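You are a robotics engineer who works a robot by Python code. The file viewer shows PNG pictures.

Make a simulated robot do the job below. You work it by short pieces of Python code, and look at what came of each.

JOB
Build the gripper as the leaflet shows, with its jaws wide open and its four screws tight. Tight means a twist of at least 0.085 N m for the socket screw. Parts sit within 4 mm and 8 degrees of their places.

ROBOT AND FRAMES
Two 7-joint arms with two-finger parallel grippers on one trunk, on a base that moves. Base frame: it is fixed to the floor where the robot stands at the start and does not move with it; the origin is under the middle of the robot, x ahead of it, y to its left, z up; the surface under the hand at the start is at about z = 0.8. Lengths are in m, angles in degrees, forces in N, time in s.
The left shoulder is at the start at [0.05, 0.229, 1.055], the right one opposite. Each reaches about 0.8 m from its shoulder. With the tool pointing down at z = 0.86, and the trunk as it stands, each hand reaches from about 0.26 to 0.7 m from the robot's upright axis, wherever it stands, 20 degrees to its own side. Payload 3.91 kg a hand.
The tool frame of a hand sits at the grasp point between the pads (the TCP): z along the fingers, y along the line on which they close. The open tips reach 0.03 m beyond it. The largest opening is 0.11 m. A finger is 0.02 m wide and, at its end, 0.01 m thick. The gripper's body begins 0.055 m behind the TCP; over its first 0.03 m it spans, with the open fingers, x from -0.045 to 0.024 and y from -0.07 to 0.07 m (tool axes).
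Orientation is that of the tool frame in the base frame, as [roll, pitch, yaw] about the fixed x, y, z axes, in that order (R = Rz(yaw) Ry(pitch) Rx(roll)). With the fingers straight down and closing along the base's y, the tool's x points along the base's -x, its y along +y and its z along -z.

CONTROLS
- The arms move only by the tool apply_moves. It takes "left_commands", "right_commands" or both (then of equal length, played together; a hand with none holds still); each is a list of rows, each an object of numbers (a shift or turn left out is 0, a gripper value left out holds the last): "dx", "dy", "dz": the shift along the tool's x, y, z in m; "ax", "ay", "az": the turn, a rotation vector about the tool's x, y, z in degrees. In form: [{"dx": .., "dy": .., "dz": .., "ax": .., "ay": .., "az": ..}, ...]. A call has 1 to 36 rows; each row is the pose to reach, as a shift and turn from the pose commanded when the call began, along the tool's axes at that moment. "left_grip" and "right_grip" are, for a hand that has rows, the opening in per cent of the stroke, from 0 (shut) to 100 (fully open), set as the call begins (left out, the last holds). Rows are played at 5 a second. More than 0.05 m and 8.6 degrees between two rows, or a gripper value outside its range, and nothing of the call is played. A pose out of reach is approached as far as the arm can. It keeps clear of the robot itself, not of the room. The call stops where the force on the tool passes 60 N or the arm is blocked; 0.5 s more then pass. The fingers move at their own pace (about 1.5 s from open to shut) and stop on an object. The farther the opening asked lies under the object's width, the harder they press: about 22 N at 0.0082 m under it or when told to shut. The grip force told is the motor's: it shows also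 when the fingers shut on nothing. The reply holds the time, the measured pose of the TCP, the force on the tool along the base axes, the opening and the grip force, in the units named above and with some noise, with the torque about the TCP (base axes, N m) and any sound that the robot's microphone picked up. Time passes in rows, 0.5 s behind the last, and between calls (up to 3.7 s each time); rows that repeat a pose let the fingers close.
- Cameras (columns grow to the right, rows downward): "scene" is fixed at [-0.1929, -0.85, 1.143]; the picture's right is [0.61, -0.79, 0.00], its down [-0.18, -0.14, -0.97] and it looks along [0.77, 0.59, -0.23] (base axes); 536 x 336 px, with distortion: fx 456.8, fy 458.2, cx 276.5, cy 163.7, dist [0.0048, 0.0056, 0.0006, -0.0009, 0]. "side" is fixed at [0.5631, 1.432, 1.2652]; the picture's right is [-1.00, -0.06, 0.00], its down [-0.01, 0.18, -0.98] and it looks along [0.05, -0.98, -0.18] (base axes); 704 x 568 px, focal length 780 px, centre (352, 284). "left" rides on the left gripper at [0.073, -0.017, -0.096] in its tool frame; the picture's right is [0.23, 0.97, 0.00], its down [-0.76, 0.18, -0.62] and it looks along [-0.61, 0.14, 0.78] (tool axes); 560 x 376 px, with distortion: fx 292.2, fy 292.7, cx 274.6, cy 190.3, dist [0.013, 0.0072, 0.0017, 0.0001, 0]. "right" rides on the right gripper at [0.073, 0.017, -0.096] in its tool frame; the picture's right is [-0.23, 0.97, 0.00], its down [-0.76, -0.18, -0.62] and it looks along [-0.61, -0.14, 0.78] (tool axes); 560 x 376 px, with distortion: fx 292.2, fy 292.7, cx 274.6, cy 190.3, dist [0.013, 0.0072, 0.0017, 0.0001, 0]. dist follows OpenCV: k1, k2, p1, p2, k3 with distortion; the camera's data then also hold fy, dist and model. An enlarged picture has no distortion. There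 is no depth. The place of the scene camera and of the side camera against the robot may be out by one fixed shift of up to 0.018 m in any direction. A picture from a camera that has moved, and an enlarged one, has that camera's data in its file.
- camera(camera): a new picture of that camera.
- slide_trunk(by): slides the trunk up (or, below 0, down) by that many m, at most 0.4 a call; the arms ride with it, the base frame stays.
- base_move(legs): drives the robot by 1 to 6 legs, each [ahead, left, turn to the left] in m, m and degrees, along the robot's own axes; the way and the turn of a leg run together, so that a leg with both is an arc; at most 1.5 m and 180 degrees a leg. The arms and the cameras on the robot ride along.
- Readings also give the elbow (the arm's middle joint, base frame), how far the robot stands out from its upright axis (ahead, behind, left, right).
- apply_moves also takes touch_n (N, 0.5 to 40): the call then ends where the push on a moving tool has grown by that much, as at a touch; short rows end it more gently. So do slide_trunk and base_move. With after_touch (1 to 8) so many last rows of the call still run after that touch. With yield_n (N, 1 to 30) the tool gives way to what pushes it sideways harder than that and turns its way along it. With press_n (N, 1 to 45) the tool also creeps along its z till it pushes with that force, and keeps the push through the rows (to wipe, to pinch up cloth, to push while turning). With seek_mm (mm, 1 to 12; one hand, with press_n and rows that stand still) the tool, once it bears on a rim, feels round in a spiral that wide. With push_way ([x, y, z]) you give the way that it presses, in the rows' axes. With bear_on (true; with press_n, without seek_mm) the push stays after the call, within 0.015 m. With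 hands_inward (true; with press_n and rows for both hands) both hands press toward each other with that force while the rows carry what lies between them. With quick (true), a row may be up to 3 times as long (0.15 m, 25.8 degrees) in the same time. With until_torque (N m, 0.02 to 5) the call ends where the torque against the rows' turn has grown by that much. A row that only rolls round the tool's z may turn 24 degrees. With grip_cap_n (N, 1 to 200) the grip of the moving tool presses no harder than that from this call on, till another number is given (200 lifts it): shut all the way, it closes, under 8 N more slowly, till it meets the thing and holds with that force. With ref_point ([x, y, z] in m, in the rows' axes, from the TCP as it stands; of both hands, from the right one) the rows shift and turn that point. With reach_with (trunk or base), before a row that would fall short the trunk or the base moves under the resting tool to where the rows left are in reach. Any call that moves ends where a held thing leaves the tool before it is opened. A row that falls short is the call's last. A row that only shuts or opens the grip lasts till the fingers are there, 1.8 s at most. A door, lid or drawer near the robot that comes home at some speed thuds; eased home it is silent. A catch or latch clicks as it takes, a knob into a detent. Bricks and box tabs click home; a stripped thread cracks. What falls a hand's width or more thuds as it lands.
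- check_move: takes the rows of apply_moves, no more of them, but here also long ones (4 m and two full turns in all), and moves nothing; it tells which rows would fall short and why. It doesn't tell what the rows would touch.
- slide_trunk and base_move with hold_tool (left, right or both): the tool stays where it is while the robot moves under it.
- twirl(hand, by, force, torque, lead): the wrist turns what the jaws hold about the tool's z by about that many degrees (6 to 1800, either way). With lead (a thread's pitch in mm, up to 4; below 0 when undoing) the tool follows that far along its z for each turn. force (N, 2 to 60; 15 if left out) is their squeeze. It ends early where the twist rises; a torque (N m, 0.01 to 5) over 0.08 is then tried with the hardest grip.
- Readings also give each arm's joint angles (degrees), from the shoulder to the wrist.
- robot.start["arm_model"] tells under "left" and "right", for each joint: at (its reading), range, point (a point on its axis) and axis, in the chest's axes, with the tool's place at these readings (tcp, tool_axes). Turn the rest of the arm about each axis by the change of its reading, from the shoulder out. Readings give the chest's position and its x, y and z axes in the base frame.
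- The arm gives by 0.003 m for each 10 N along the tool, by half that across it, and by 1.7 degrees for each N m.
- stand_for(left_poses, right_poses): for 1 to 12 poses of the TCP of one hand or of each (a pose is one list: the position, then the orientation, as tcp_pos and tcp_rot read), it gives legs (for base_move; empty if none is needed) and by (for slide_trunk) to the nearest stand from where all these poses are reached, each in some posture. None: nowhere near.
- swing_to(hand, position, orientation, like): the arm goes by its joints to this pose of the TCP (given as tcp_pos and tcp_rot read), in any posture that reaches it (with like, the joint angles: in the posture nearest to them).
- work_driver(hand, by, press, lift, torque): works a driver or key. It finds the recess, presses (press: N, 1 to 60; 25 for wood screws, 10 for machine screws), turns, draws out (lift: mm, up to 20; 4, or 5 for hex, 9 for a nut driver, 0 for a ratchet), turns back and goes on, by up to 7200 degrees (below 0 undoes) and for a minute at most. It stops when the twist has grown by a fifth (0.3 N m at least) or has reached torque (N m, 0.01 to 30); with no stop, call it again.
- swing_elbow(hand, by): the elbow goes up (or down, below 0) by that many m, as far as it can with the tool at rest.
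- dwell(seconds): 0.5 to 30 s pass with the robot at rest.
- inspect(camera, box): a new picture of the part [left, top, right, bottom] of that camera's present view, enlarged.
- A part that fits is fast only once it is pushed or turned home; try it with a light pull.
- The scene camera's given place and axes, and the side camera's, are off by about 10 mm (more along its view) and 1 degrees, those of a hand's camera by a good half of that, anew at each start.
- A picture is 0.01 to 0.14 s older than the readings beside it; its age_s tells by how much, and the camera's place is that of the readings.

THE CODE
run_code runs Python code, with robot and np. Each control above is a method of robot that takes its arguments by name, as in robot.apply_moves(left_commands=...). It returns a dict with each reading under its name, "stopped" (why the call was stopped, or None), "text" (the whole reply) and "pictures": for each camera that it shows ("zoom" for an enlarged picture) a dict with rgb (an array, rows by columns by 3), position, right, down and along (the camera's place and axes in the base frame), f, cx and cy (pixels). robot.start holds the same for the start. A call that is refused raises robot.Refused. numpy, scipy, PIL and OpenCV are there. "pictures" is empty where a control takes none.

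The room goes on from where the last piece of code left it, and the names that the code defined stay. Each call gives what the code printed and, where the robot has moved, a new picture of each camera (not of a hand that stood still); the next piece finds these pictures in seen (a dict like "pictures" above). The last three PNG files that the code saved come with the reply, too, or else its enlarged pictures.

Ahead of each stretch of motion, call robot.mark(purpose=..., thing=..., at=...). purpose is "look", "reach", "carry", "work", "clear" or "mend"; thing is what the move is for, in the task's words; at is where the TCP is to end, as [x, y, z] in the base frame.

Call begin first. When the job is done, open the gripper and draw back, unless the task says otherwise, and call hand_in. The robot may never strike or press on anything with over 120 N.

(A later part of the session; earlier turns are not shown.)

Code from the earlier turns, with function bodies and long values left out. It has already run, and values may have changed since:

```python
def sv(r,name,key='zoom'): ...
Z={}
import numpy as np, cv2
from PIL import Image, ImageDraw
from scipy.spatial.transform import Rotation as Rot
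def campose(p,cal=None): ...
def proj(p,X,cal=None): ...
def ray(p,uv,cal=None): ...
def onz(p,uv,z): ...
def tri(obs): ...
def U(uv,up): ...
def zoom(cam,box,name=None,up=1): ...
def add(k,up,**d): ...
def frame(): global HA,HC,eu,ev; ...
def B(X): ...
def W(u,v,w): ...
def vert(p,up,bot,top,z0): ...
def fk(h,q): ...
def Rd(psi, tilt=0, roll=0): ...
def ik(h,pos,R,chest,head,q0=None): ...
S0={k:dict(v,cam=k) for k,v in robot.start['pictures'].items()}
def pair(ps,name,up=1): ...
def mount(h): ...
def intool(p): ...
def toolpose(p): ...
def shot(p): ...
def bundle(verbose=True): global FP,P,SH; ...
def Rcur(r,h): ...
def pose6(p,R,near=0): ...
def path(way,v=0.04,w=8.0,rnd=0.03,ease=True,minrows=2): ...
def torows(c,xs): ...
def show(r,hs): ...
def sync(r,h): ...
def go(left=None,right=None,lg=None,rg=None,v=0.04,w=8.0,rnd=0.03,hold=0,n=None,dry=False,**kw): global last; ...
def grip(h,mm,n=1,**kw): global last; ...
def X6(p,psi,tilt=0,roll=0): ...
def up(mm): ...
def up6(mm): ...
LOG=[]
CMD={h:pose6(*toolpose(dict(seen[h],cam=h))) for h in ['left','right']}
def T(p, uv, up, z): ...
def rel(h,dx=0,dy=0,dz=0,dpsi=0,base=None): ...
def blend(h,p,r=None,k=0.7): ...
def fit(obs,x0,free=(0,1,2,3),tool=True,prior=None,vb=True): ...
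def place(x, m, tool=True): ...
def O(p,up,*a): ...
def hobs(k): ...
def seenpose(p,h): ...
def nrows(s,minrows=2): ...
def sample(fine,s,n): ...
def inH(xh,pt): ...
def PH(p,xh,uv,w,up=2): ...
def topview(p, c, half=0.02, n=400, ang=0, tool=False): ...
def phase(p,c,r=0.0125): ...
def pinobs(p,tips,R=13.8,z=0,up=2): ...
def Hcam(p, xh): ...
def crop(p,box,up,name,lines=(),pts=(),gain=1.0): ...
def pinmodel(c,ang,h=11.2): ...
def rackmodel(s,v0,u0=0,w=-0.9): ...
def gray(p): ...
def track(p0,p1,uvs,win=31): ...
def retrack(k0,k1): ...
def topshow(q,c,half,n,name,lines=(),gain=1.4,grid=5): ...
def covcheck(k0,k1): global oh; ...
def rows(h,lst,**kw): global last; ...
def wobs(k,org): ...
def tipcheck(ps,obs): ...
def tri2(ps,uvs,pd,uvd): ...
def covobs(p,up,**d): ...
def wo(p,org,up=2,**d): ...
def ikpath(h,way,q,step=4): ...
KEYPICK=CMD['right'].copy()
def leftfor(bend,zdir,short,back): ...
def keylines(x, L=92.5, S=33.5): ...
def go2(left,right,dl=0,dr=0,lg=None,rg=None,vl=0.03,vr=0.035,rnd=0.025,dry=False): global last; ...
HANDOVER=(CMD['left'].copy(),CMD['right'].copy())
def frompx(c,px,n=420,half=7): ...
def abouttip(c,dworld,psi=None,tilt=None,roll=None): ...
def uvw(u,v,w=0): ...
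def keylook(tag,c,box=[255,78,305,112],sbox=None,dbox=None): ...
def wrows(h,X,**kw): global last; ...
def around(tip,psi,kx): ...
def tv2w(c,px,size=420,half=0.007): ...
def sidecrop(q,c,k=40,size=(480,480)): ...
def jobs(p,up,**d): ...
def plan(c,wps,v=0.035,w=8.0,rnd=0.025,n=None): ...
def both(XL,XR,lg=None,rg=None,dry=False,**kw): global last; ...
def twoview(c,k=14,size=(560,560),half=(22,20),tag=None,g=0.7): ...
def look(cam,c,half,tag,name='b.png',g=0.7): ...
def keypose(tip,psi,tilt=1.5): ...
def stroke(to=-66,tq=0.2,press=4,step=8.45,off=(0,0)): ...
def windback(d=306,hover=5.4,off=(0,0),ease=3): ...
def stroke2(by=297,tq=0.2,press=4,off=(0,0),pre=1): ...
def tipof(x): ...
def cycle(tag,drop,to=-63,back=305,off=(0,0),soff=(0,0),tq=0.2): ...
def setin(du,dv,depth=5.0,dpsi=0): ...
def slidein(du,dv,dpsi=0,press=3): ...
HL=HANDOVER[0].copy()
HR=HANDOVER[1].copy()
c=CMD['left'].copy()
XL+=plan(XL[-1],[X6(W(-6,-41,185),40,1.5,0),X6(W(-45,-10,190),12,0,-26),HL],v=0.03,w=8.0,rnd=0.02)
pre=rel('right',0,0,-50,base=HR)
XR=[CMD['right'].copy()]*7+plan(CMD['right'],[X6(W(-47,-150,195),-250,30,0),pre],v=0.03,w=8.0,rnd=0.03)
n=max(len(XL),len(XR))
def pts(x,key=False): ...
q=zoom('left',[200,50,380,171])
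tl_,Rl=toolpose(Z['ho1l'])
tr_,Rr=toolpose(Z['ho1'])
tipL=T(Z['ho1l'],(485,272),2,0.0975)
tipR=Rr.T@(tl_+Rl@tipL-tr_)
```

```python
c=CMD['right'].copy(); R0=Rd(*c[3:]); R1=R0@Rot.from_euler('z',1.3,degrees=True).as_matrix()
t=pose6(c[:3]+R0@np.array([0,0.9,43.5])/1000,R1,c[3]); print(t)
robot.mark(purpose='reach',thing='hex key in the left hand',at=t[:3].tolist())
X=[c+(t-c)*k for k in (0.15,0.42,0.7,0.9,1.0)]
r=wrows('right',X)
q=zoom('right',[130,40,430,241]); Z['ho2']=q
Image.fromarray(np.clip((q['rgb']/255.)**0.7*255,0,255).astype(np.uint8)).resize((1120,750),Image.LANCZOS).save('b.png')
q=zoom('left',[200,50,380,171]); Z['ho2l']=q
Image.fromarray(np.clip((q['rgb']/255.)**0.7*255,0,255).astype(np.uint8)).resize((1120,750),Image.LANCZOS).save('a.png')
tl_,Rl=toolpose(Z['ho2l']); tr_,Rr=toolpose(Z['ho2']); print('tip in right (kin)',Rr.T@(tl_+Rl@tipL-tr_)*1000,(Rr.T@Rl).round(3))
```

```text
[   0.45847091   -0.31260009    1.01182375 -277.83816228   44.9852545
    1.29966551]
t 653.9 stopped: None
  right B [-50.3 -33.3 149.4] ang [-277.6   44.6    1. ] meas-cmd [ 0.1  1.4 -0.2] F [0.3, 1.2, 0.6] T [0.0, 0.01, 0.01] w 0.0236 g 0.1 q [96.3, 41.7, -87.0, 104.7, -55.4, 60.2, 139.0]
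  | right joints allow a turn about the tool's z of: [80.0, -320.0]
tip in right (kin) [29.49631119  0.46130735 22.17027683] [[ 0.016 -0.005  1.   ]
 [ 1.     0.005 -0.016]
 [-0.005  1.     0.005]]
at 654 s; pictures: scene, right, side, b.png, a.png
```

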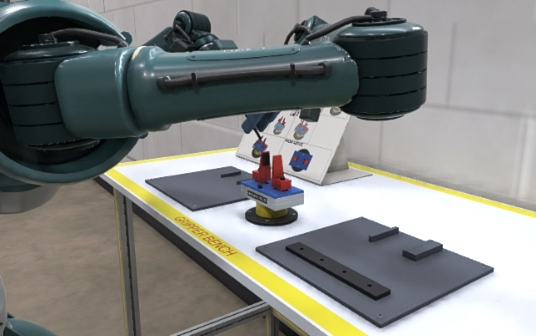

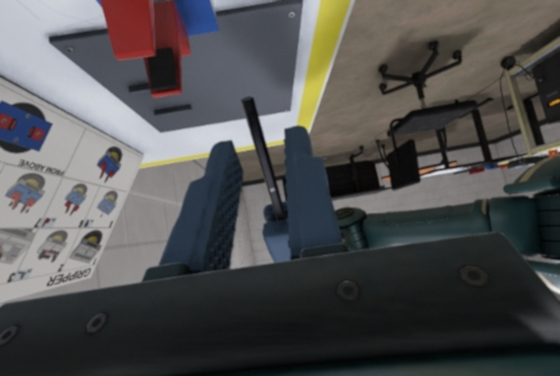

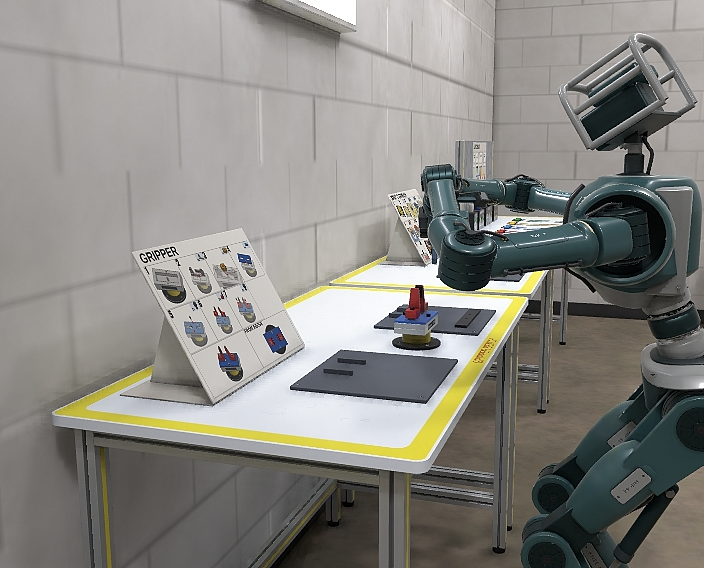

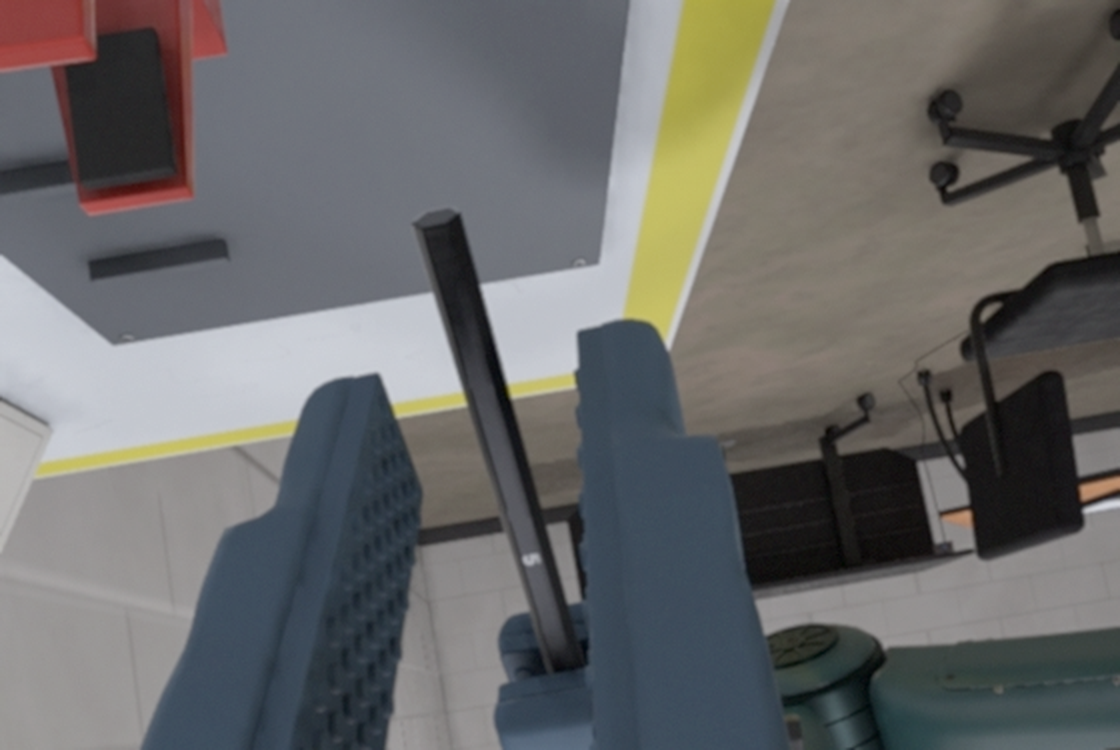

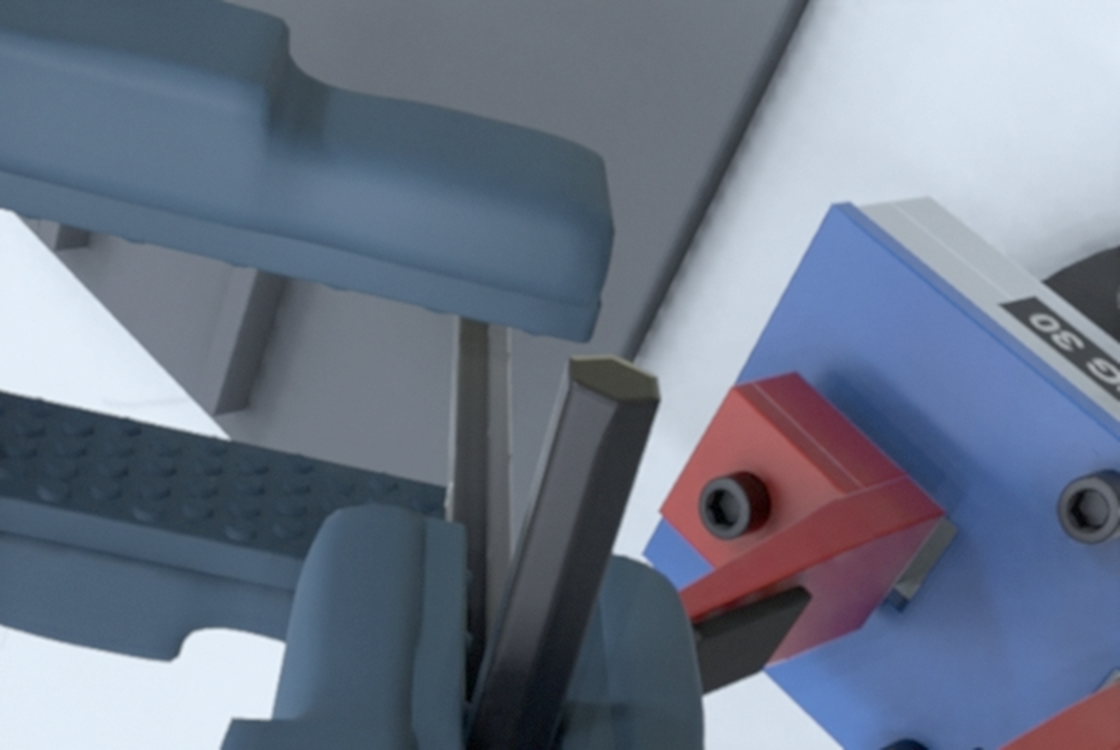

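```python
r=grip('right',0)
if 0.003<r['right_width']<0.007:
    robot.mark(purpose='clear',thing='hex key (left hand lets go)',at=rel('left',0,0,-55)[:3].tolist())
    r=grip('left',30)
q=zoom('right',[130,40,430,241]); Z['ho3']=q
Image.fromarray(np.clip((q['rgb']/255.)**0.7*255,0,255).astype(np.uint8)).resize((1120,750),Image.LANCZOS).save('b.png')
q=zoom('left',[170,50,410,211]); Z['ho3l']=q
Image.fromarray(np.clip((q['rgb']/255.)**0.7*255,0,255).astype(np.uint8)).resize((1120,750),Image.LANCZOS).save('a.png')
```

```text
t 654.7 stopped: None
  right B [-50.8 -33.3 149.4] ang [-277.6   44.6    1. ] meas-cmd [-0.3  1.5 -0.2] F [-2.0, -0.4, 1.0] T [0.0, 0.0, 0.04] w 0.0049 g 22.1 q [96.3, 41.7, -87.1, 104.8, -55.4, 60.2, 139.0]
  | right joints allow a turn about the tool's z of: [80.0, -320.0]
t 655.5 stopped: None
  left B [-62.5  30.7 180. ] ang [ -5.9   0.1 -45.1] meas-cmd [-0.3  2.1  0.1] F [-0.7, 0.0, 0.4] T [0.0, 0.01, -0.01] w 0.0295 g 0.1 q [81.7, 42.2, -62.3, 115.8, -79.9, 67.8, -97.7]
  | left joints allow a turn about the tool's z of: [70.0, -330.0]
at 656 s; pictures: scene, right, left, side, b.png, a.png
```

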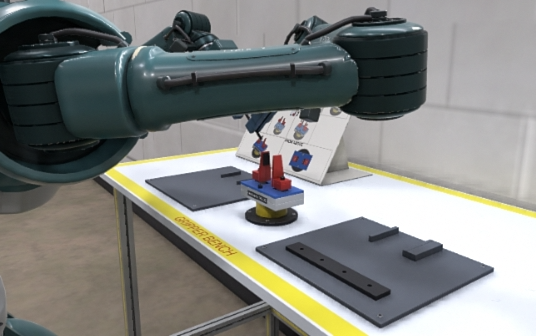

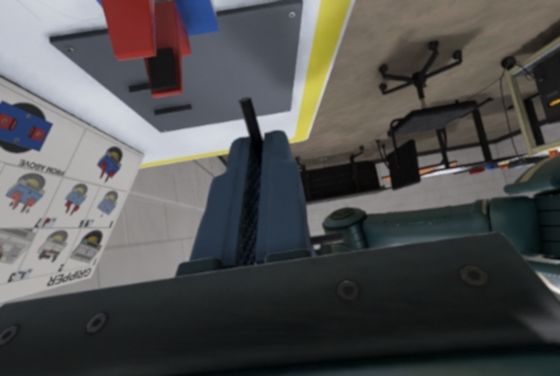

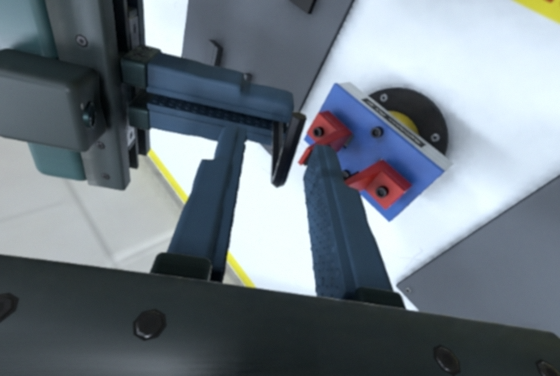

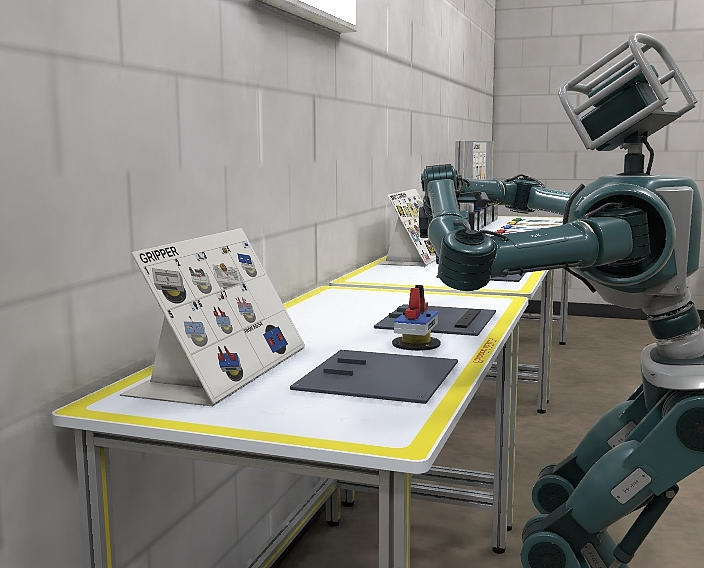

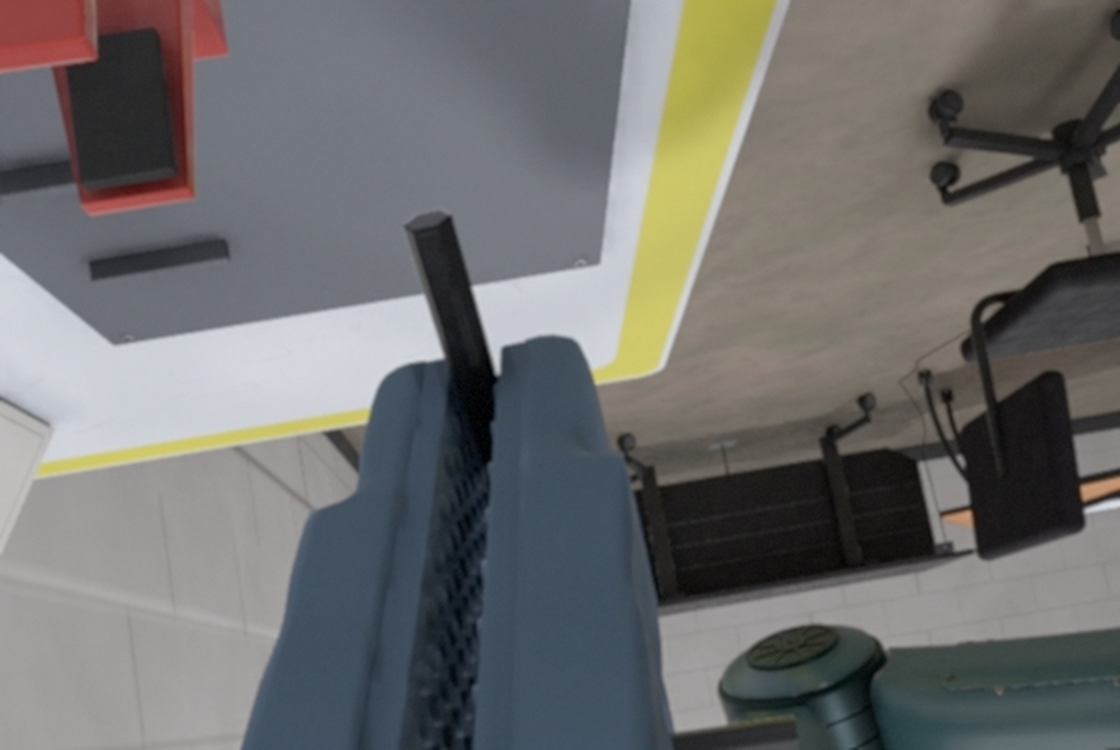

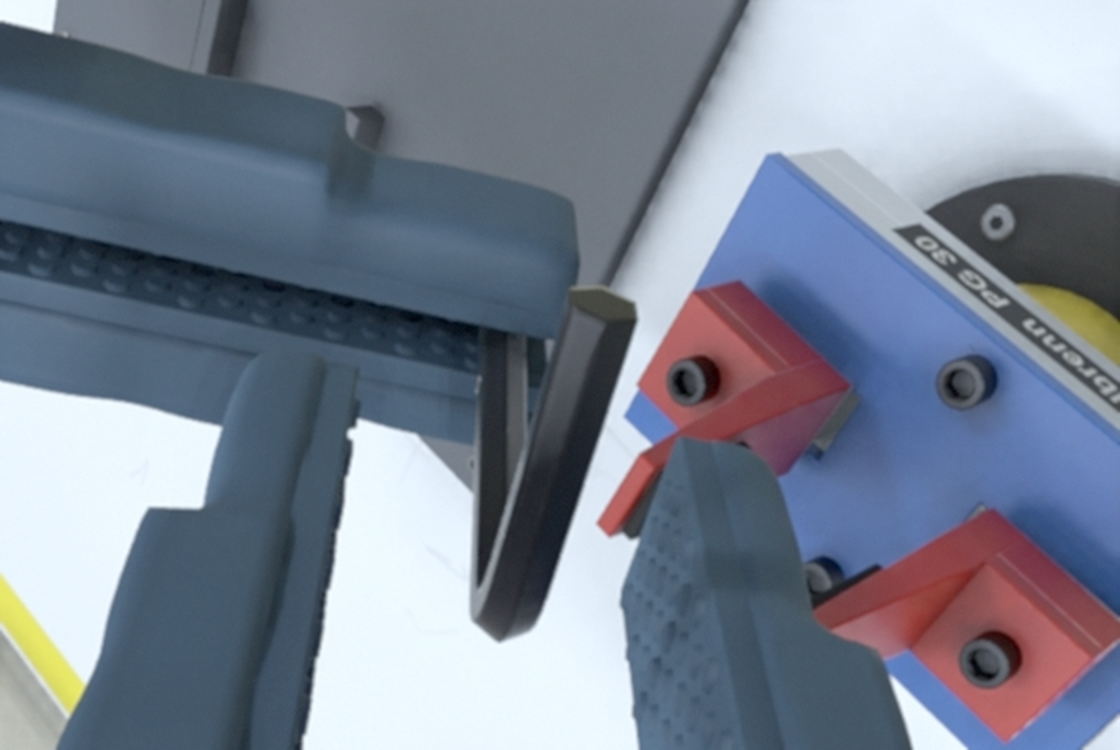

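```python
XL=plan(CMD['left'],[rel('left',0,0,-62),X6(W(-70,240,215),-10,0,0)],v=0.035,w=8.0,rnd=0.02)
hov=KEYPICK+up6(24)
XR=[CMD['right'].copy()]*3+plan(CMD['right'],[X6(W(-35,-130,160),-232,18,0),X6(W(55,-230,90),-135,0,0),X6(W(73.6,-241.3,30),-108,0,0),hov],v=0.035,w=8.3,rnd=0.025)
n=max(len(XL),len(XR)); print(len(XL),len(XR))
for i in range(0,n,2):
    a=XL[min(i,len(XL)-1)]; b=XR[min(i,len(XR)-1)]; R=Rd(*b[3:])
    kp=[B(b[:3]+R@np.array(p)/1000).round(0) for p in ((30,0,21),(-63,0,21),(-63,34,21),(0,0,30))]
    print(i,B(a[:3]).round(0),B(b[:3]).round(0),round(b[3]),kp,round(np.linalg.norm(pts(a)[:,None]-pts(b)[None],axis=2).min()*1000))
print([k for k in Z if 'key' in k.lower() or k.startswith('K')])
```

```text
11 29
0 [-62.  34. 185.] [-50. -35. 150.] -278 [array([-50., -41., 114.]), array([-59.,  24., 179.]), array([-93.,  19., 180.]), array([-54., -14., 128.])] 44
2 [-67.  57. 209.] [-50. -35. 150.] -278 [array([-50., -41., 114.]), array([-59.,  24., 179.]), array([-93.,  19., 180.]), array([-54., -14., 128.])] 78
4 [-69. 110. 222.] [-49. -44. 151.] -274 [array([-47., -51., 115.]), array([-62.,  16., 178.]), array([-95.,   8., 178.]), array([-54., -24., 128.])] 136
6 [-70. 168. 219.] [-45. -64. 153.] -264 [array([-41., -75., 118.]), array([-70.,  -6., 174.]), array([-101.,  -19.,  174.]), array([-53., -48., 129.])] 179
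8 [-70. 218. 216.] [-41. -94. 156.] -250 [array([ -31., -107.,  123.]), array([-80., -41., 167.]), array([-107.,  -61.,  168.]), array([-49., -82., 130.])] 209
10 [-70. 240. 215.] [ -35. -122.  158.] -235 [array([ -19., -134.,  127.]), array([-86., -80., 160.]), array([-108., -106.,  160.]), array([ -43., -115.,  129.])] 232
12 [-70. 240. 215.] [ -23. -143.  151.] -220 [array([  -2., -152.,  122.]), array([ -84., -116.,  148.]), array([ -98., -147.,  148.]), array([ -31., -139.,  122.])] 247
14 [-70. 240. 215.] [  -9. -159.  140.] -204 [array([  16., -162.,  112.]), array([ -74., -150.,  133.]), array([ -79., -184.,  133.]), array([ -15., -158.,  110.])] 263
16 [-70. 240. 215.] [   6. -176.  128.] -188 [array([  32., -172.,  102.]), array([ -59., -185.,  118.]), array([ -54., -219.,  118.]), array([   1., -176.,   98.])] 281
18 [-70. 240. 215.] [  21. -192.  117.] -172 [array([  46., -181.,   92.]), array([ -38., -219.,  103.]), array([ -24., -250.,  103.]), array([  18., -194.,   87.])] 290
20 [-70. 240. 215.] [  36. -208.  105.] -156 [array([  57., -190.,   82.]), array([ -14., -250.,   88.]), array([   8., -276.,   88.]), array([  34., -210.,   75.])] 311
22 [-70. 240. 215.] [  50. -224.   91.] -140 [array([  67., -200.,   70.]), array([  15., -277.,   72.]), array([  43., -296.,   72.]), array([  50., -225.,   61.])] 340
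24 [-70. 240. 215.] [  63. -235.   65.] -124 [array([  72., -206.,   44.]), array([  44., -295.,   44.]), array([  76., -305.,   44.]), array([  63., -235.,   35.])] 355
26 [-70. 240. 215.] [  72. -240.   30.] -109 [array([  74., -211.,    9.]), array([  68., -303.,    9.]), array([ 102., -306.,    9.]), array([  72., -240.,   -0.])] 365
28 [-70. 240. 215.] [  74. -241.    4.] -106 [array([  74., -211.,  -17.]), array([  73., -304.,  -17.]), array([ 107., -304.,  -17.]), array([  74., -241.,  -26.])] 375
[]
at 656 s; pictures: none, as the robot has not moved
```

```python
robot.mark(purpose='carry',thing='hex key back to its rests (the left hand draws clear)',at=KEYPICK[:3].tolist())
r=both(XL,XR+[XR[-1]])
q=zoom('right',[130,40,430,241]); Z['kb1']=q
Image.fromarray(np.clip((q['rgb']/255.)**0.7*255,0,255).astype(np.uint8)).resize((1120,750),Image.LANCZOS).save('b.png')
cc=W(85,-260,-38)
ims=[]
for cam in ('scene','side'):
    u,v=proj(S0[cam],cc); qq=zoom(cam,[u-50,v-35,u+50,v+35]); a=cv2.resize(qq['rgb'],(560,400) if cam=='scene' else (500,400),interpolation=cv2.INTER_AREA); ims.append(np.clip((a/255.)**0.7*255,0,255).astype(np.uint8))
Image.fromarray(np.concatenate(ims,1)).save('a.png')
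print(list(Z.keys()))
```

```text
t 661.7 stopped: None
  left B [-68.9 240.5 216.4] ang [-10.   -0.3  -0. ] meas-cmd [1.2 0.2 1.4] F [0.3, 0.6, -0.5] T [0.0, 0.03, -0.01] w 0.0295 g 0.1 q [108.7, 53.3, -80.0, 105.5, -71.3, 110.7, -117.9]
  right B [  76.1 -240.7    3.1] ang [-1.064e+02  2.000e-01  1.000e-01] meas-cmd [ 2.6 -0.1 -1.3] F [-0.2, 0.3, -0.2] T [0.02, 0.03, -0.01] w 0.0049 g 21.8 q [86.3, 39.6, -90.4, 78.6, -92.5, 86.7, -49.9]
  | left joints allow a turn about the tool's z of: [50.0, -300.0] / right joints allow a turn about the tool's z of: [220.0, -120.0]
['r1', 'r2', 'l1', 'sA', 'sC', 'dB', 'dC', 'sK', 'sJ', 'sJ1', 'lA', 'sH', 'dA', 'l2', 'r3', 'r4', 'lf1', 'lf2', 'rf1', 'rf2', 'l3', 'l4', 'r5', 'l5', 'l6', 'l7', 'd2', 's2', 'l8', 'l9', 'l10', 'l11', 'l12', 'l13', 'l14', 'l15', 'l16', 'l17', 'l18', 'l19', 'l20', 'l21', 'l22', 'l23', 's3', 'd3', 'l24', 's4', 'l25', 'l26', 'd4', 's5', 'l27', 'l28', 's6', 'l29', 's7', 'l30', 'l31', 'd5', 'l32', 'l33', 's8', 'd6', 'l34', 's9', 'l35', 'l36', 's10', 'd7', 'l37', 'l38', 's11', 'd8', 'd9', 'l39', 'd10', 'd11', 's12', 'r6', 'r7', 's13', 'r8', 'r9', 's14', 'r10', 'r11', 's15', 'r12', 's16', 'd12', 'r13', 's17', 'r14', 's18', 'r15', 'd13', 's19', 'r16', 'r17', 's20', 'r18', 'd14', 'r19', 's21', 'r20', 'r21', 'r22', 'r23', 's22', 'd15', 's23', 'd16', 's24', 'd17', 'r24', 'r25', 's25', 'r26', 's26', 'l40', 'd18', 'l41', 'l42', 'd19', 'l43', 'r27', 's27', 'd20', 'l44', 's28', 'd21', 'l45', 's29', 'd22', 'l46', 'k1', 'k1scene', 'k1side', 'k2', 'k2scene', 'k2side', 'k3', 'k3scene', 'k3side', 'l47', 'k4', 'k4scene', 'k4side', 'l48', 'k5', 'k5scene', 'k5side', 'l49', 'farsock', 'k2a', 'k2ascene', 'k2aside', 'k2b', 'k2bscene', 'k2bside', 'k2c', 'k2cscene', 'k2cside', 'k2d', 'k2dscene', 'k2dside', 'k2e', 'k2escene', 'k2eside',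 'k2f', 'k2fscene', 'k2fside', 'k2g', 'k2gscene', 'k2gside', 'k2h', 'k2hscene', 'k2hside', 'k2i', 'k2iscene', 'k2iside', 'k2j', 'k2jscene', 'k2jside', 'k2k', 'k2kscene', 'k2kside', 'j2h', 'j2hz', 'j2g', 'j2g2', 'j2c', 'j2c2', 'post2', 'j2d', 'j2dscene', 'j2dside', 'j2escene', 'j2eside', 'j1h', 'j2fscene', 'j2fside', 'j1g', 'j1c', 'j1cscene', 'j1cside', 'j1cz', 'j1d', 'j1dscene', 'j1dside', 'j1escene', 'j1eside', 'j1fscene', 'j1fside', 's3h', 'j1rscene', 'j1rside', 's3g', 's3gscene', 's3gside', 's3i', 's3c', 's3cscene', 's3cside', 's3d', 's3dscene', 's3dside', 's3e', 's3escene', 's3eside', 's4h', 's3rscene', 's3rside', 's4g', 's4gscene', 's4gside', 's4c', 's4cscene', 's4cside', 's4d', 's4dscene', 's4dside', 's4escene', 's4eside', 's4rscene', 's4rside', 's4r', 'k3a', 'k3ascene', 'k3aside', 'k3b', 'k3bscene', 'k3bside', 'k3c', 'k3cscene', 'k3cside', 'k3d', 'k3dscene', 'k3dside', 'k3e', 'k3escene', 'k3eside', 'k3f', 'k3fscene', 'k3fside', 'k3g', 'k3gscene', 'k3gside', 'k3h', 'k3hscene', 'k3hside', 'k3i', 'k3iscene', 'k3iside', 'k3j', 'k3jscene', 'k3jside', 'k3k', 'k3kscene', 'k3kside', 'k3l', 'k3lscene', 'k3lside', 'k3m', 'k3mscene', 'k3mside', 's4sock', 'both1scene', 'both1side', 'k4a', 'k4ascene', 'k4aside', 'k4b', 'k4bscene', 'k4bside', 'k4c', 'k4cscene', 'k4cside', 'k4d', 'k4dscene', 'k4dside', 'k4e', 'k4escene', 'k4eside', 'k4fs', 'k4fsscene', 'k4fsside', 'k4fh', 'k4fhscene', 'k4fhside', 'k4g', 'k4gscene', 'k4gside', 'k4h', 'k4hscene', 'k4hside', 'k4is', 'k4isscene', 'k4isside', 'k4ih', 'k4ihscene', 'k4ihside', 'k4j', 'k4jscene', 'k4jside', 'k4ks', 'k4ksscene', 'k4ksside', 'k4kh', 'k4khscene', 'k4khside', 'k4l', 'k4lscene', 'k4lside', 'k4m', 'k4mscene', 'k4mside', 'k4n', 'k4nscene', 'k4nside', 'both2scene', 'both2side', 'fin1', 'fin2', 'fin3', 'ho1', 'ho1l', 'ho2', 'ho2l',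 'ho3', 'ho3l', 'kb1']
at 662 s; pictures: scene, right, left, side, b.png, a.png
```

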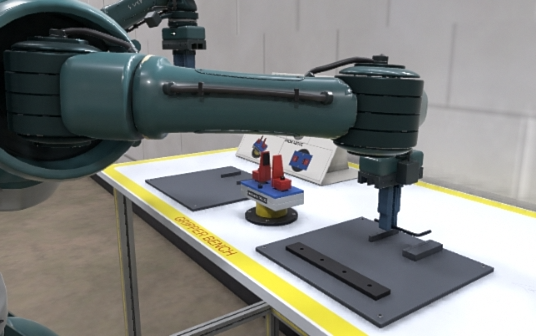

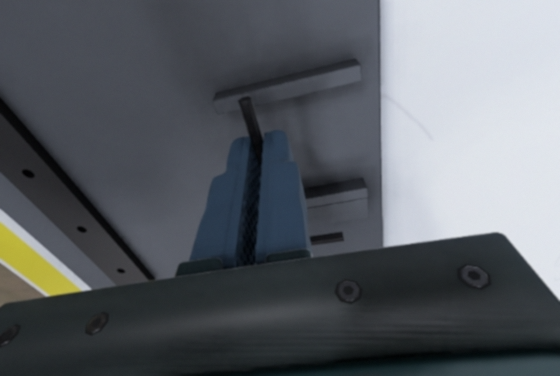

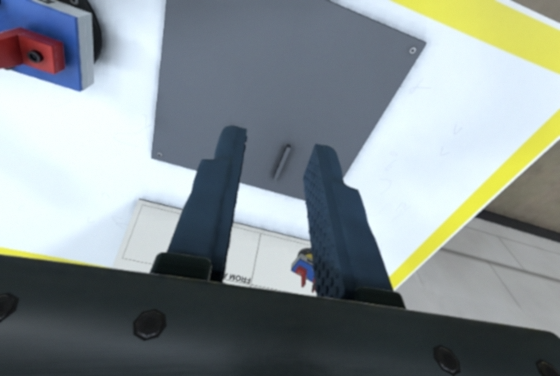

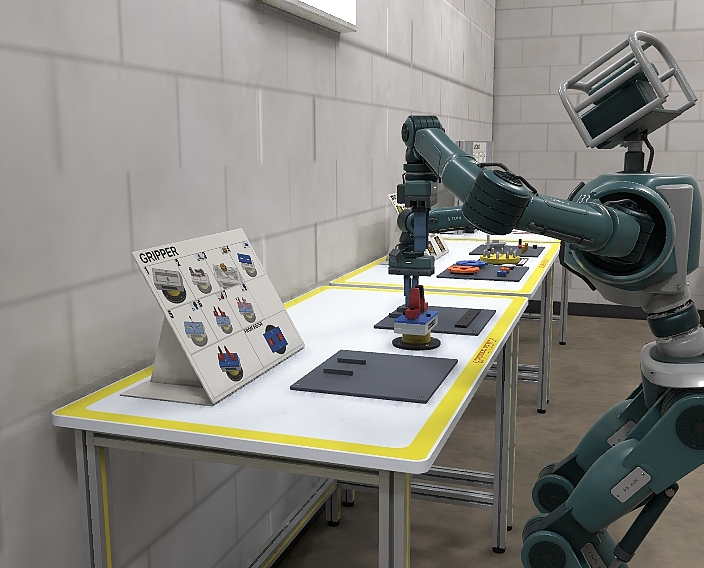

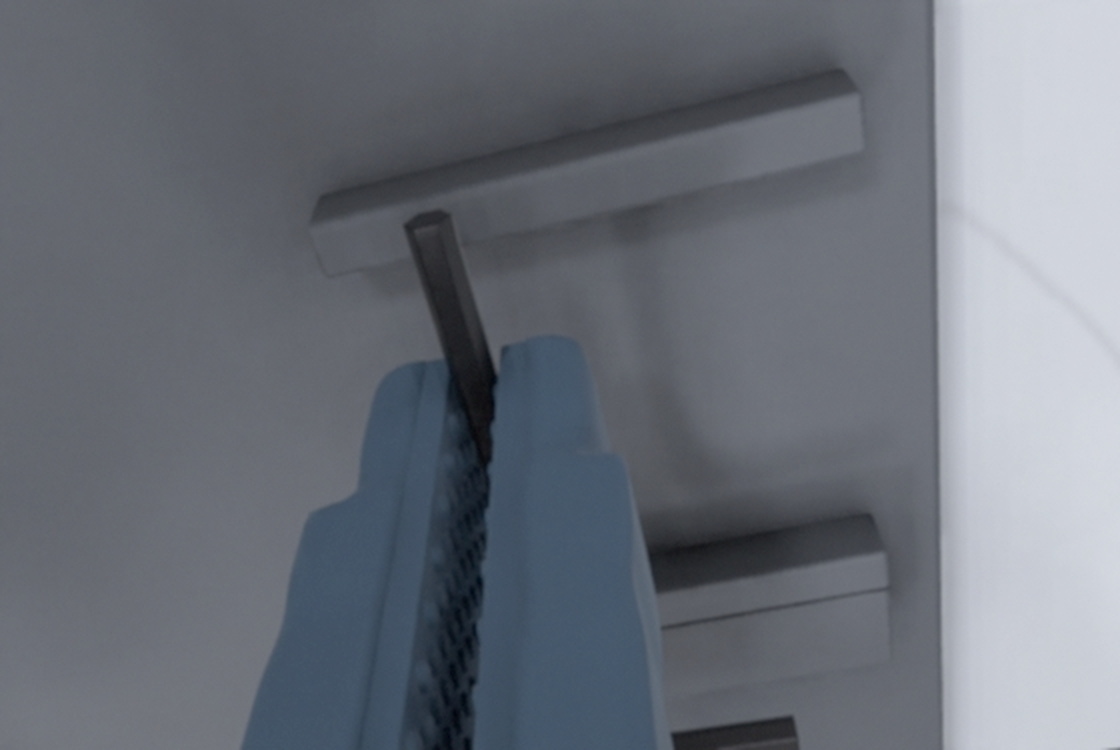

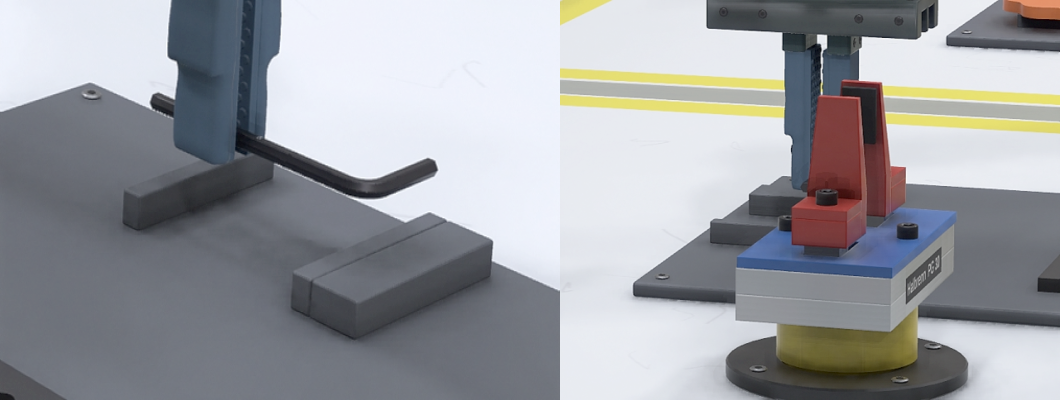

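```python
q=Z['kb1']
for uv in ((309,225),(860,92),(864,150),(329,277),(886,552),(889,660)): print((T(q,uv,2,0.046)*1000).round(1))
print('tip',T(q,(429,221),2,0.0215)*1000,'short end',T(q,(797,738),2,0.0215)*1000)
r=rows('right',[(0,0,4),(0,0,9),(0,0,14),(0,0,18),(0,0,21),(0,0,23),(0,0,24.5),(0,0,26)],touch_n=2.5)
q=zoom('right',[130,60,430,261]); Z['kb2']=q
Image.fromarray(np.clip((q['rgb']/255.)**0.7*255,0,255).astype(np.uint8)).resize((1120,750),Image.LANCZOS).save('b.png')
u,v=proj(S0['scene'],cc); qq=zoom('scene',[u-50,v-35,u+50,v+35]); Image.fromarray(np.clip((qq['rgb']/255.)**0.7*255,0,255).astype(np.uint8)).resize((1072,672),Image.LANCZOS).save('a.png')
```

```text
[ 24.5 -19.9  46. ]
[25.1 51.8 46. ]
[17.9 51.9 46. ]
[ 16.9 -19.9  46. ]
[-48.9  52.5  46. ]
[-74.1  52.2  46. ]
tip [30.37583218  0.53769246 21.5       ] short end [-62.52064684  32.63211621  21.5       ]
t 663.5 stopped: stopped in row 7 (right hand): the force on the tool changed by as much as was asked; the commanded pose now lies on the row's line, as far along as the tool got
  right B [  74.5 -240.4  -17.2] ang [-1.065e+02  2.000e-01  1.000e-01] meas-cmd [1.1 0.6 4.4] F [-0.8, 0.2, -0.4] T [-0.02, -0.01, 0.01] w 0.0049 g 21.6 q [84.3, 39.6, -91.0, 78.4, -93.6, 84.6, -49.9]
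  | right joints allow a turn about the tool's z of: [220.0, -120.0] / stopped in row 7 (right hand): the force on the tool changed by as much as was asked; the commanded pose now lies on the row's line, as far along as the tool got
at 664 s; pictures: scene, right, side, b.png, a.png
```

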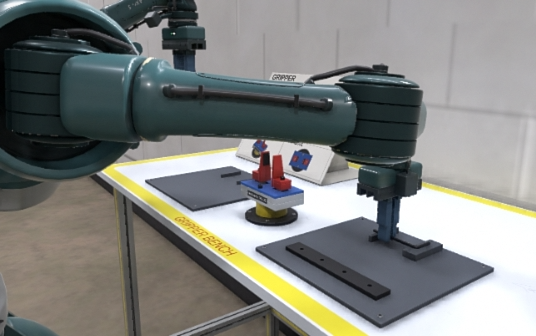

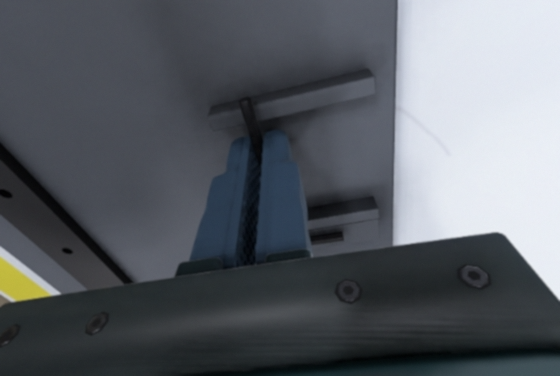

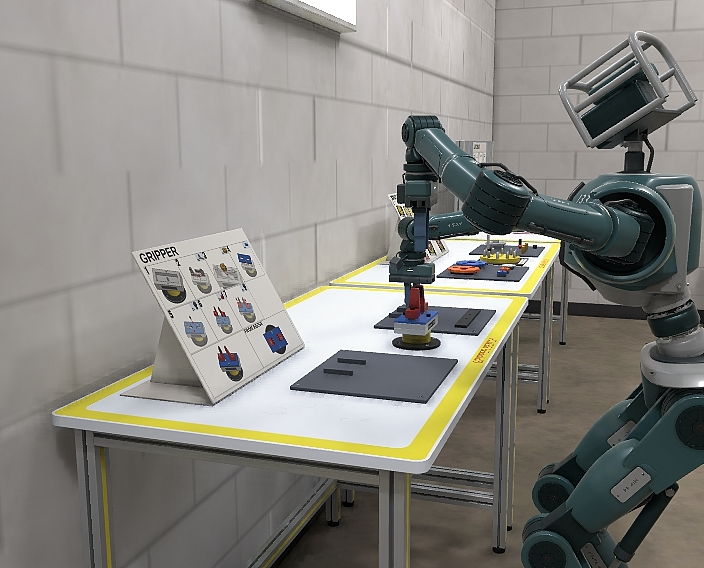

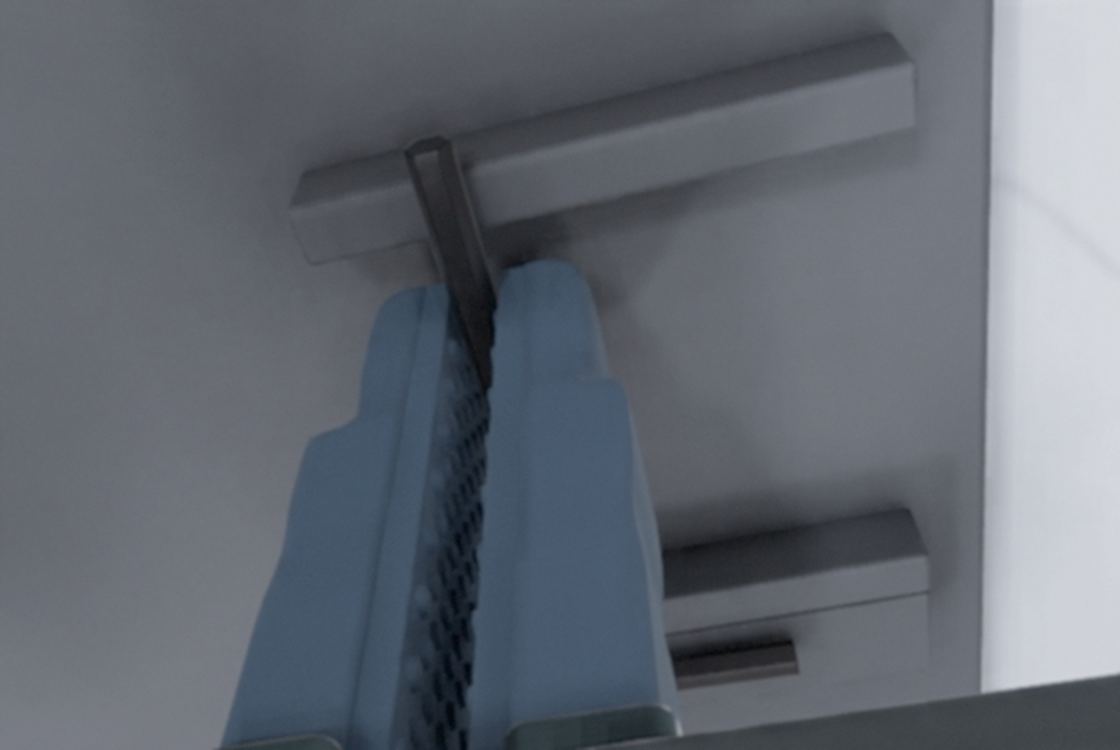

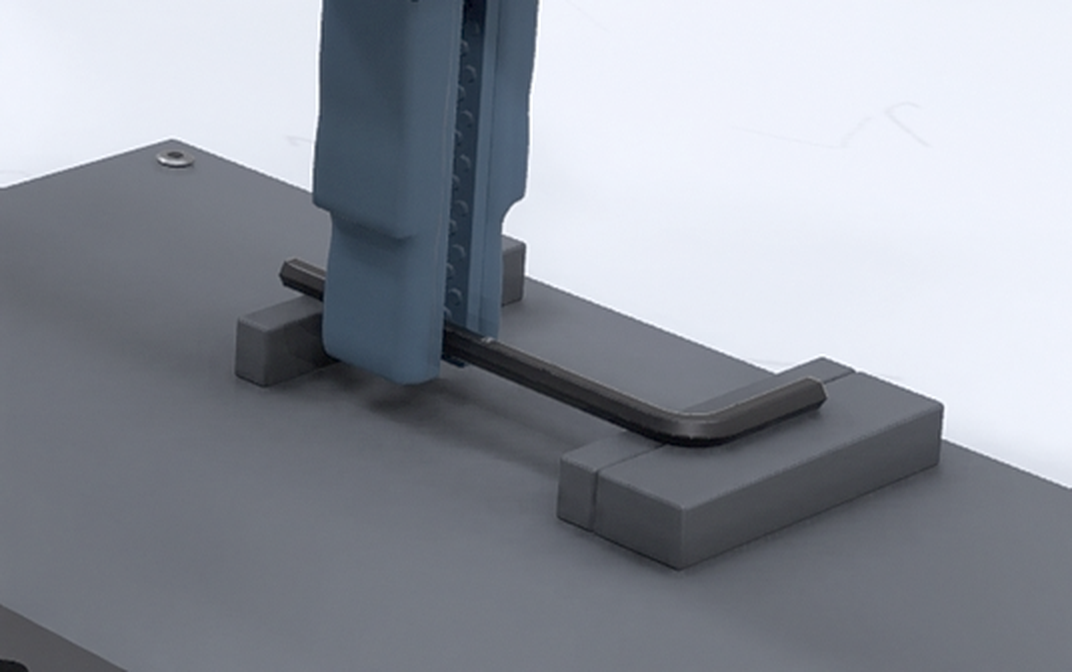

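```python
tg=X6(W(20,-265,160),-106)
robot.mark(purpose='clear',thing='hex key',at=tg[:3].tolist())
r=grip('right',32)
c=CMD['right'].copy()
XR=plan(c,[c+up6(50),tg],v=0.03,rnd=0.02)
r=both([CMD['left'].copy()],XR+[XR[-1]],lg=110,rg=110)
twoview(W(-0.4,0,18),k=4.2,half=(50,45),tag='final')
u,v=proj(S0['scene'],cc); qq=zoom('scene',[u-50,v-35,u+50,v+35]); Image.fromarray(np.clip((qq['rgb']/255.)**0.7*255,0,255).astype(np.uint8)).resize((1072,672),Image.LANCZOS).save('b.png')
qq=zoom('side',[128,222,312,408]); Image.fromarray(qq['rgb']).resize((1056,852),Image.LANCZOS).save('c.png')
print([l for t in LOG for l in t.split('\n') if any(w in l.lower() for w in ('sound','heard','crack','thud','click'))])
```

```text
t 664.3 stopped: None
  right B [  74.5 -240.4  -17.2] ang [-1.062e+02  1.000e-01  2.000e-01] meas-cmd [0. 0. 0.] F [-0.8, -1.1, -0.7] T [-0.01, -0.03, 0.03] w 0.0318 g 0.0 q [84.3, 39.6, -90.9, 78.4, -93.6, 84.6, -50.1]
  | right joints allow a turn about the tool's z of: [220.0, -120.0]
t 666.7 stopped: None
  left B [-69.  240.6 216.4] ang [-10.   -0.3  -0. ] meas-cmd [1.2 0.3 1.4] F [0.0, -0.7, -0.1] T [0.01, 0.02, 0.01] w 0.1101 g 0.0 q [108.7, 53.3, -80.0, 105.5, -71.3, 110.7, -117.9]
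  right B [  17.1 -265.6  159.4] ang [-1.058e+02 -1.000e-01  0.000e+00] meas-cmd [-3.   0.2 -0.6] F [-0.7, 0.4, 0.0] T [0.04, -0.03, 0.0] w 0.11 g 0.0 q [100.1, 48.8, -82.2, 91.1, -82.7, 105.0, -45.9]
  | left joints allow a turn about the tool's z of: [50.0, -310.0] / right joints allow a turn about the tool's z of: [220.0, -120.0]
[]
at 667 s; pictures: scene, right, left, side, a.png, b.png, c.png
```

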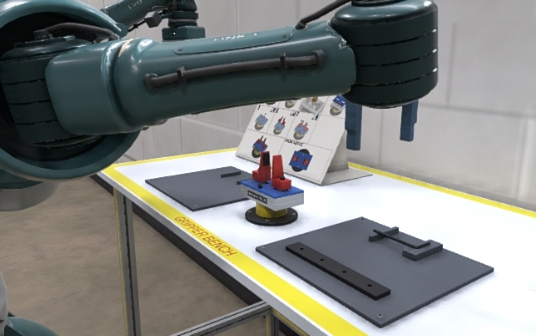

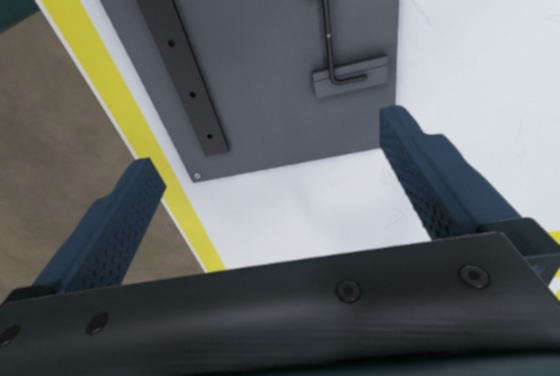

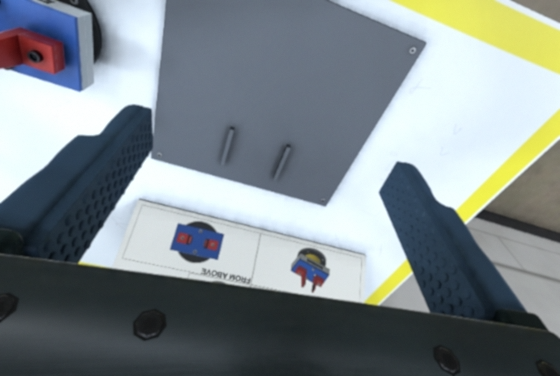

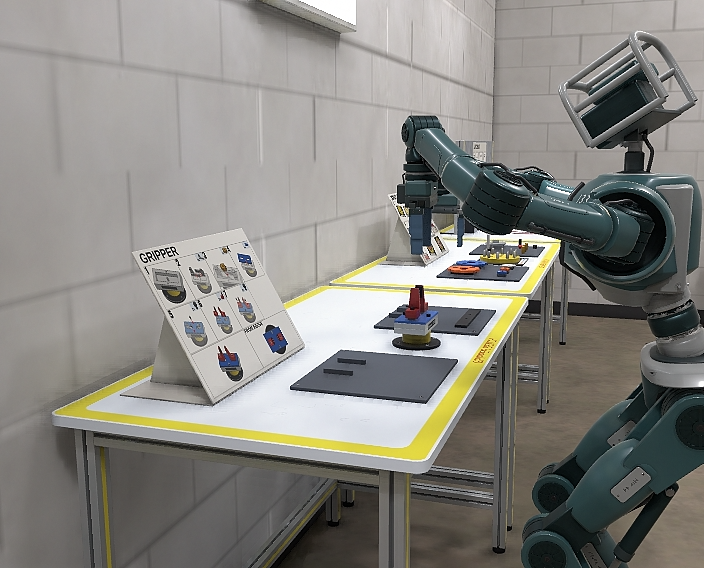

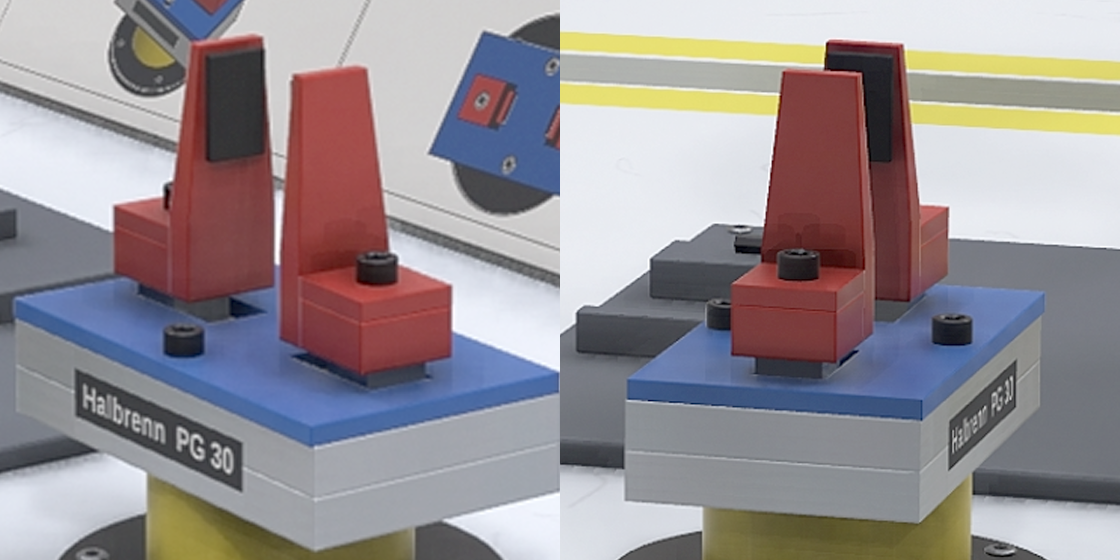

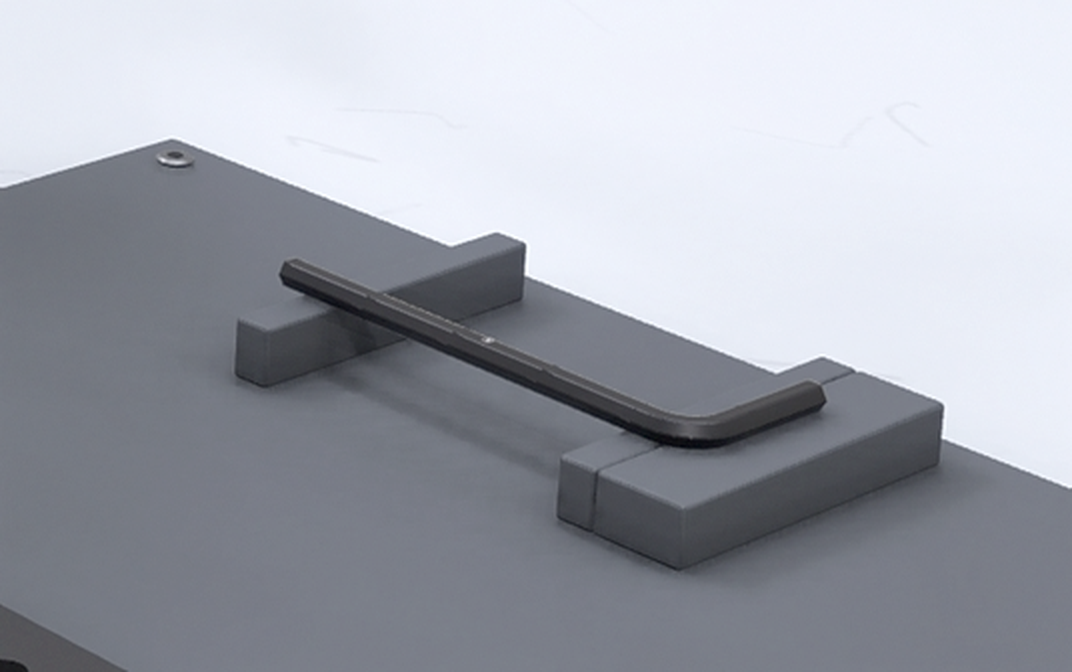

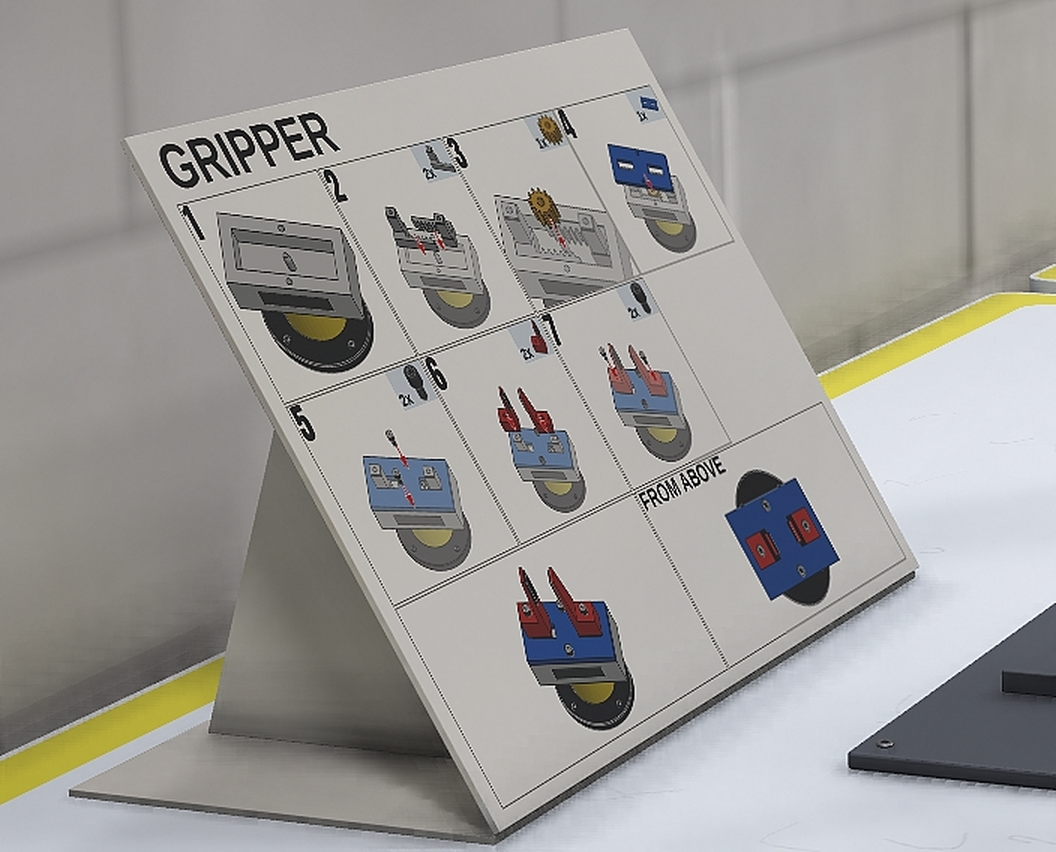

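Request:
hand_in()

```text
Handed in.
```

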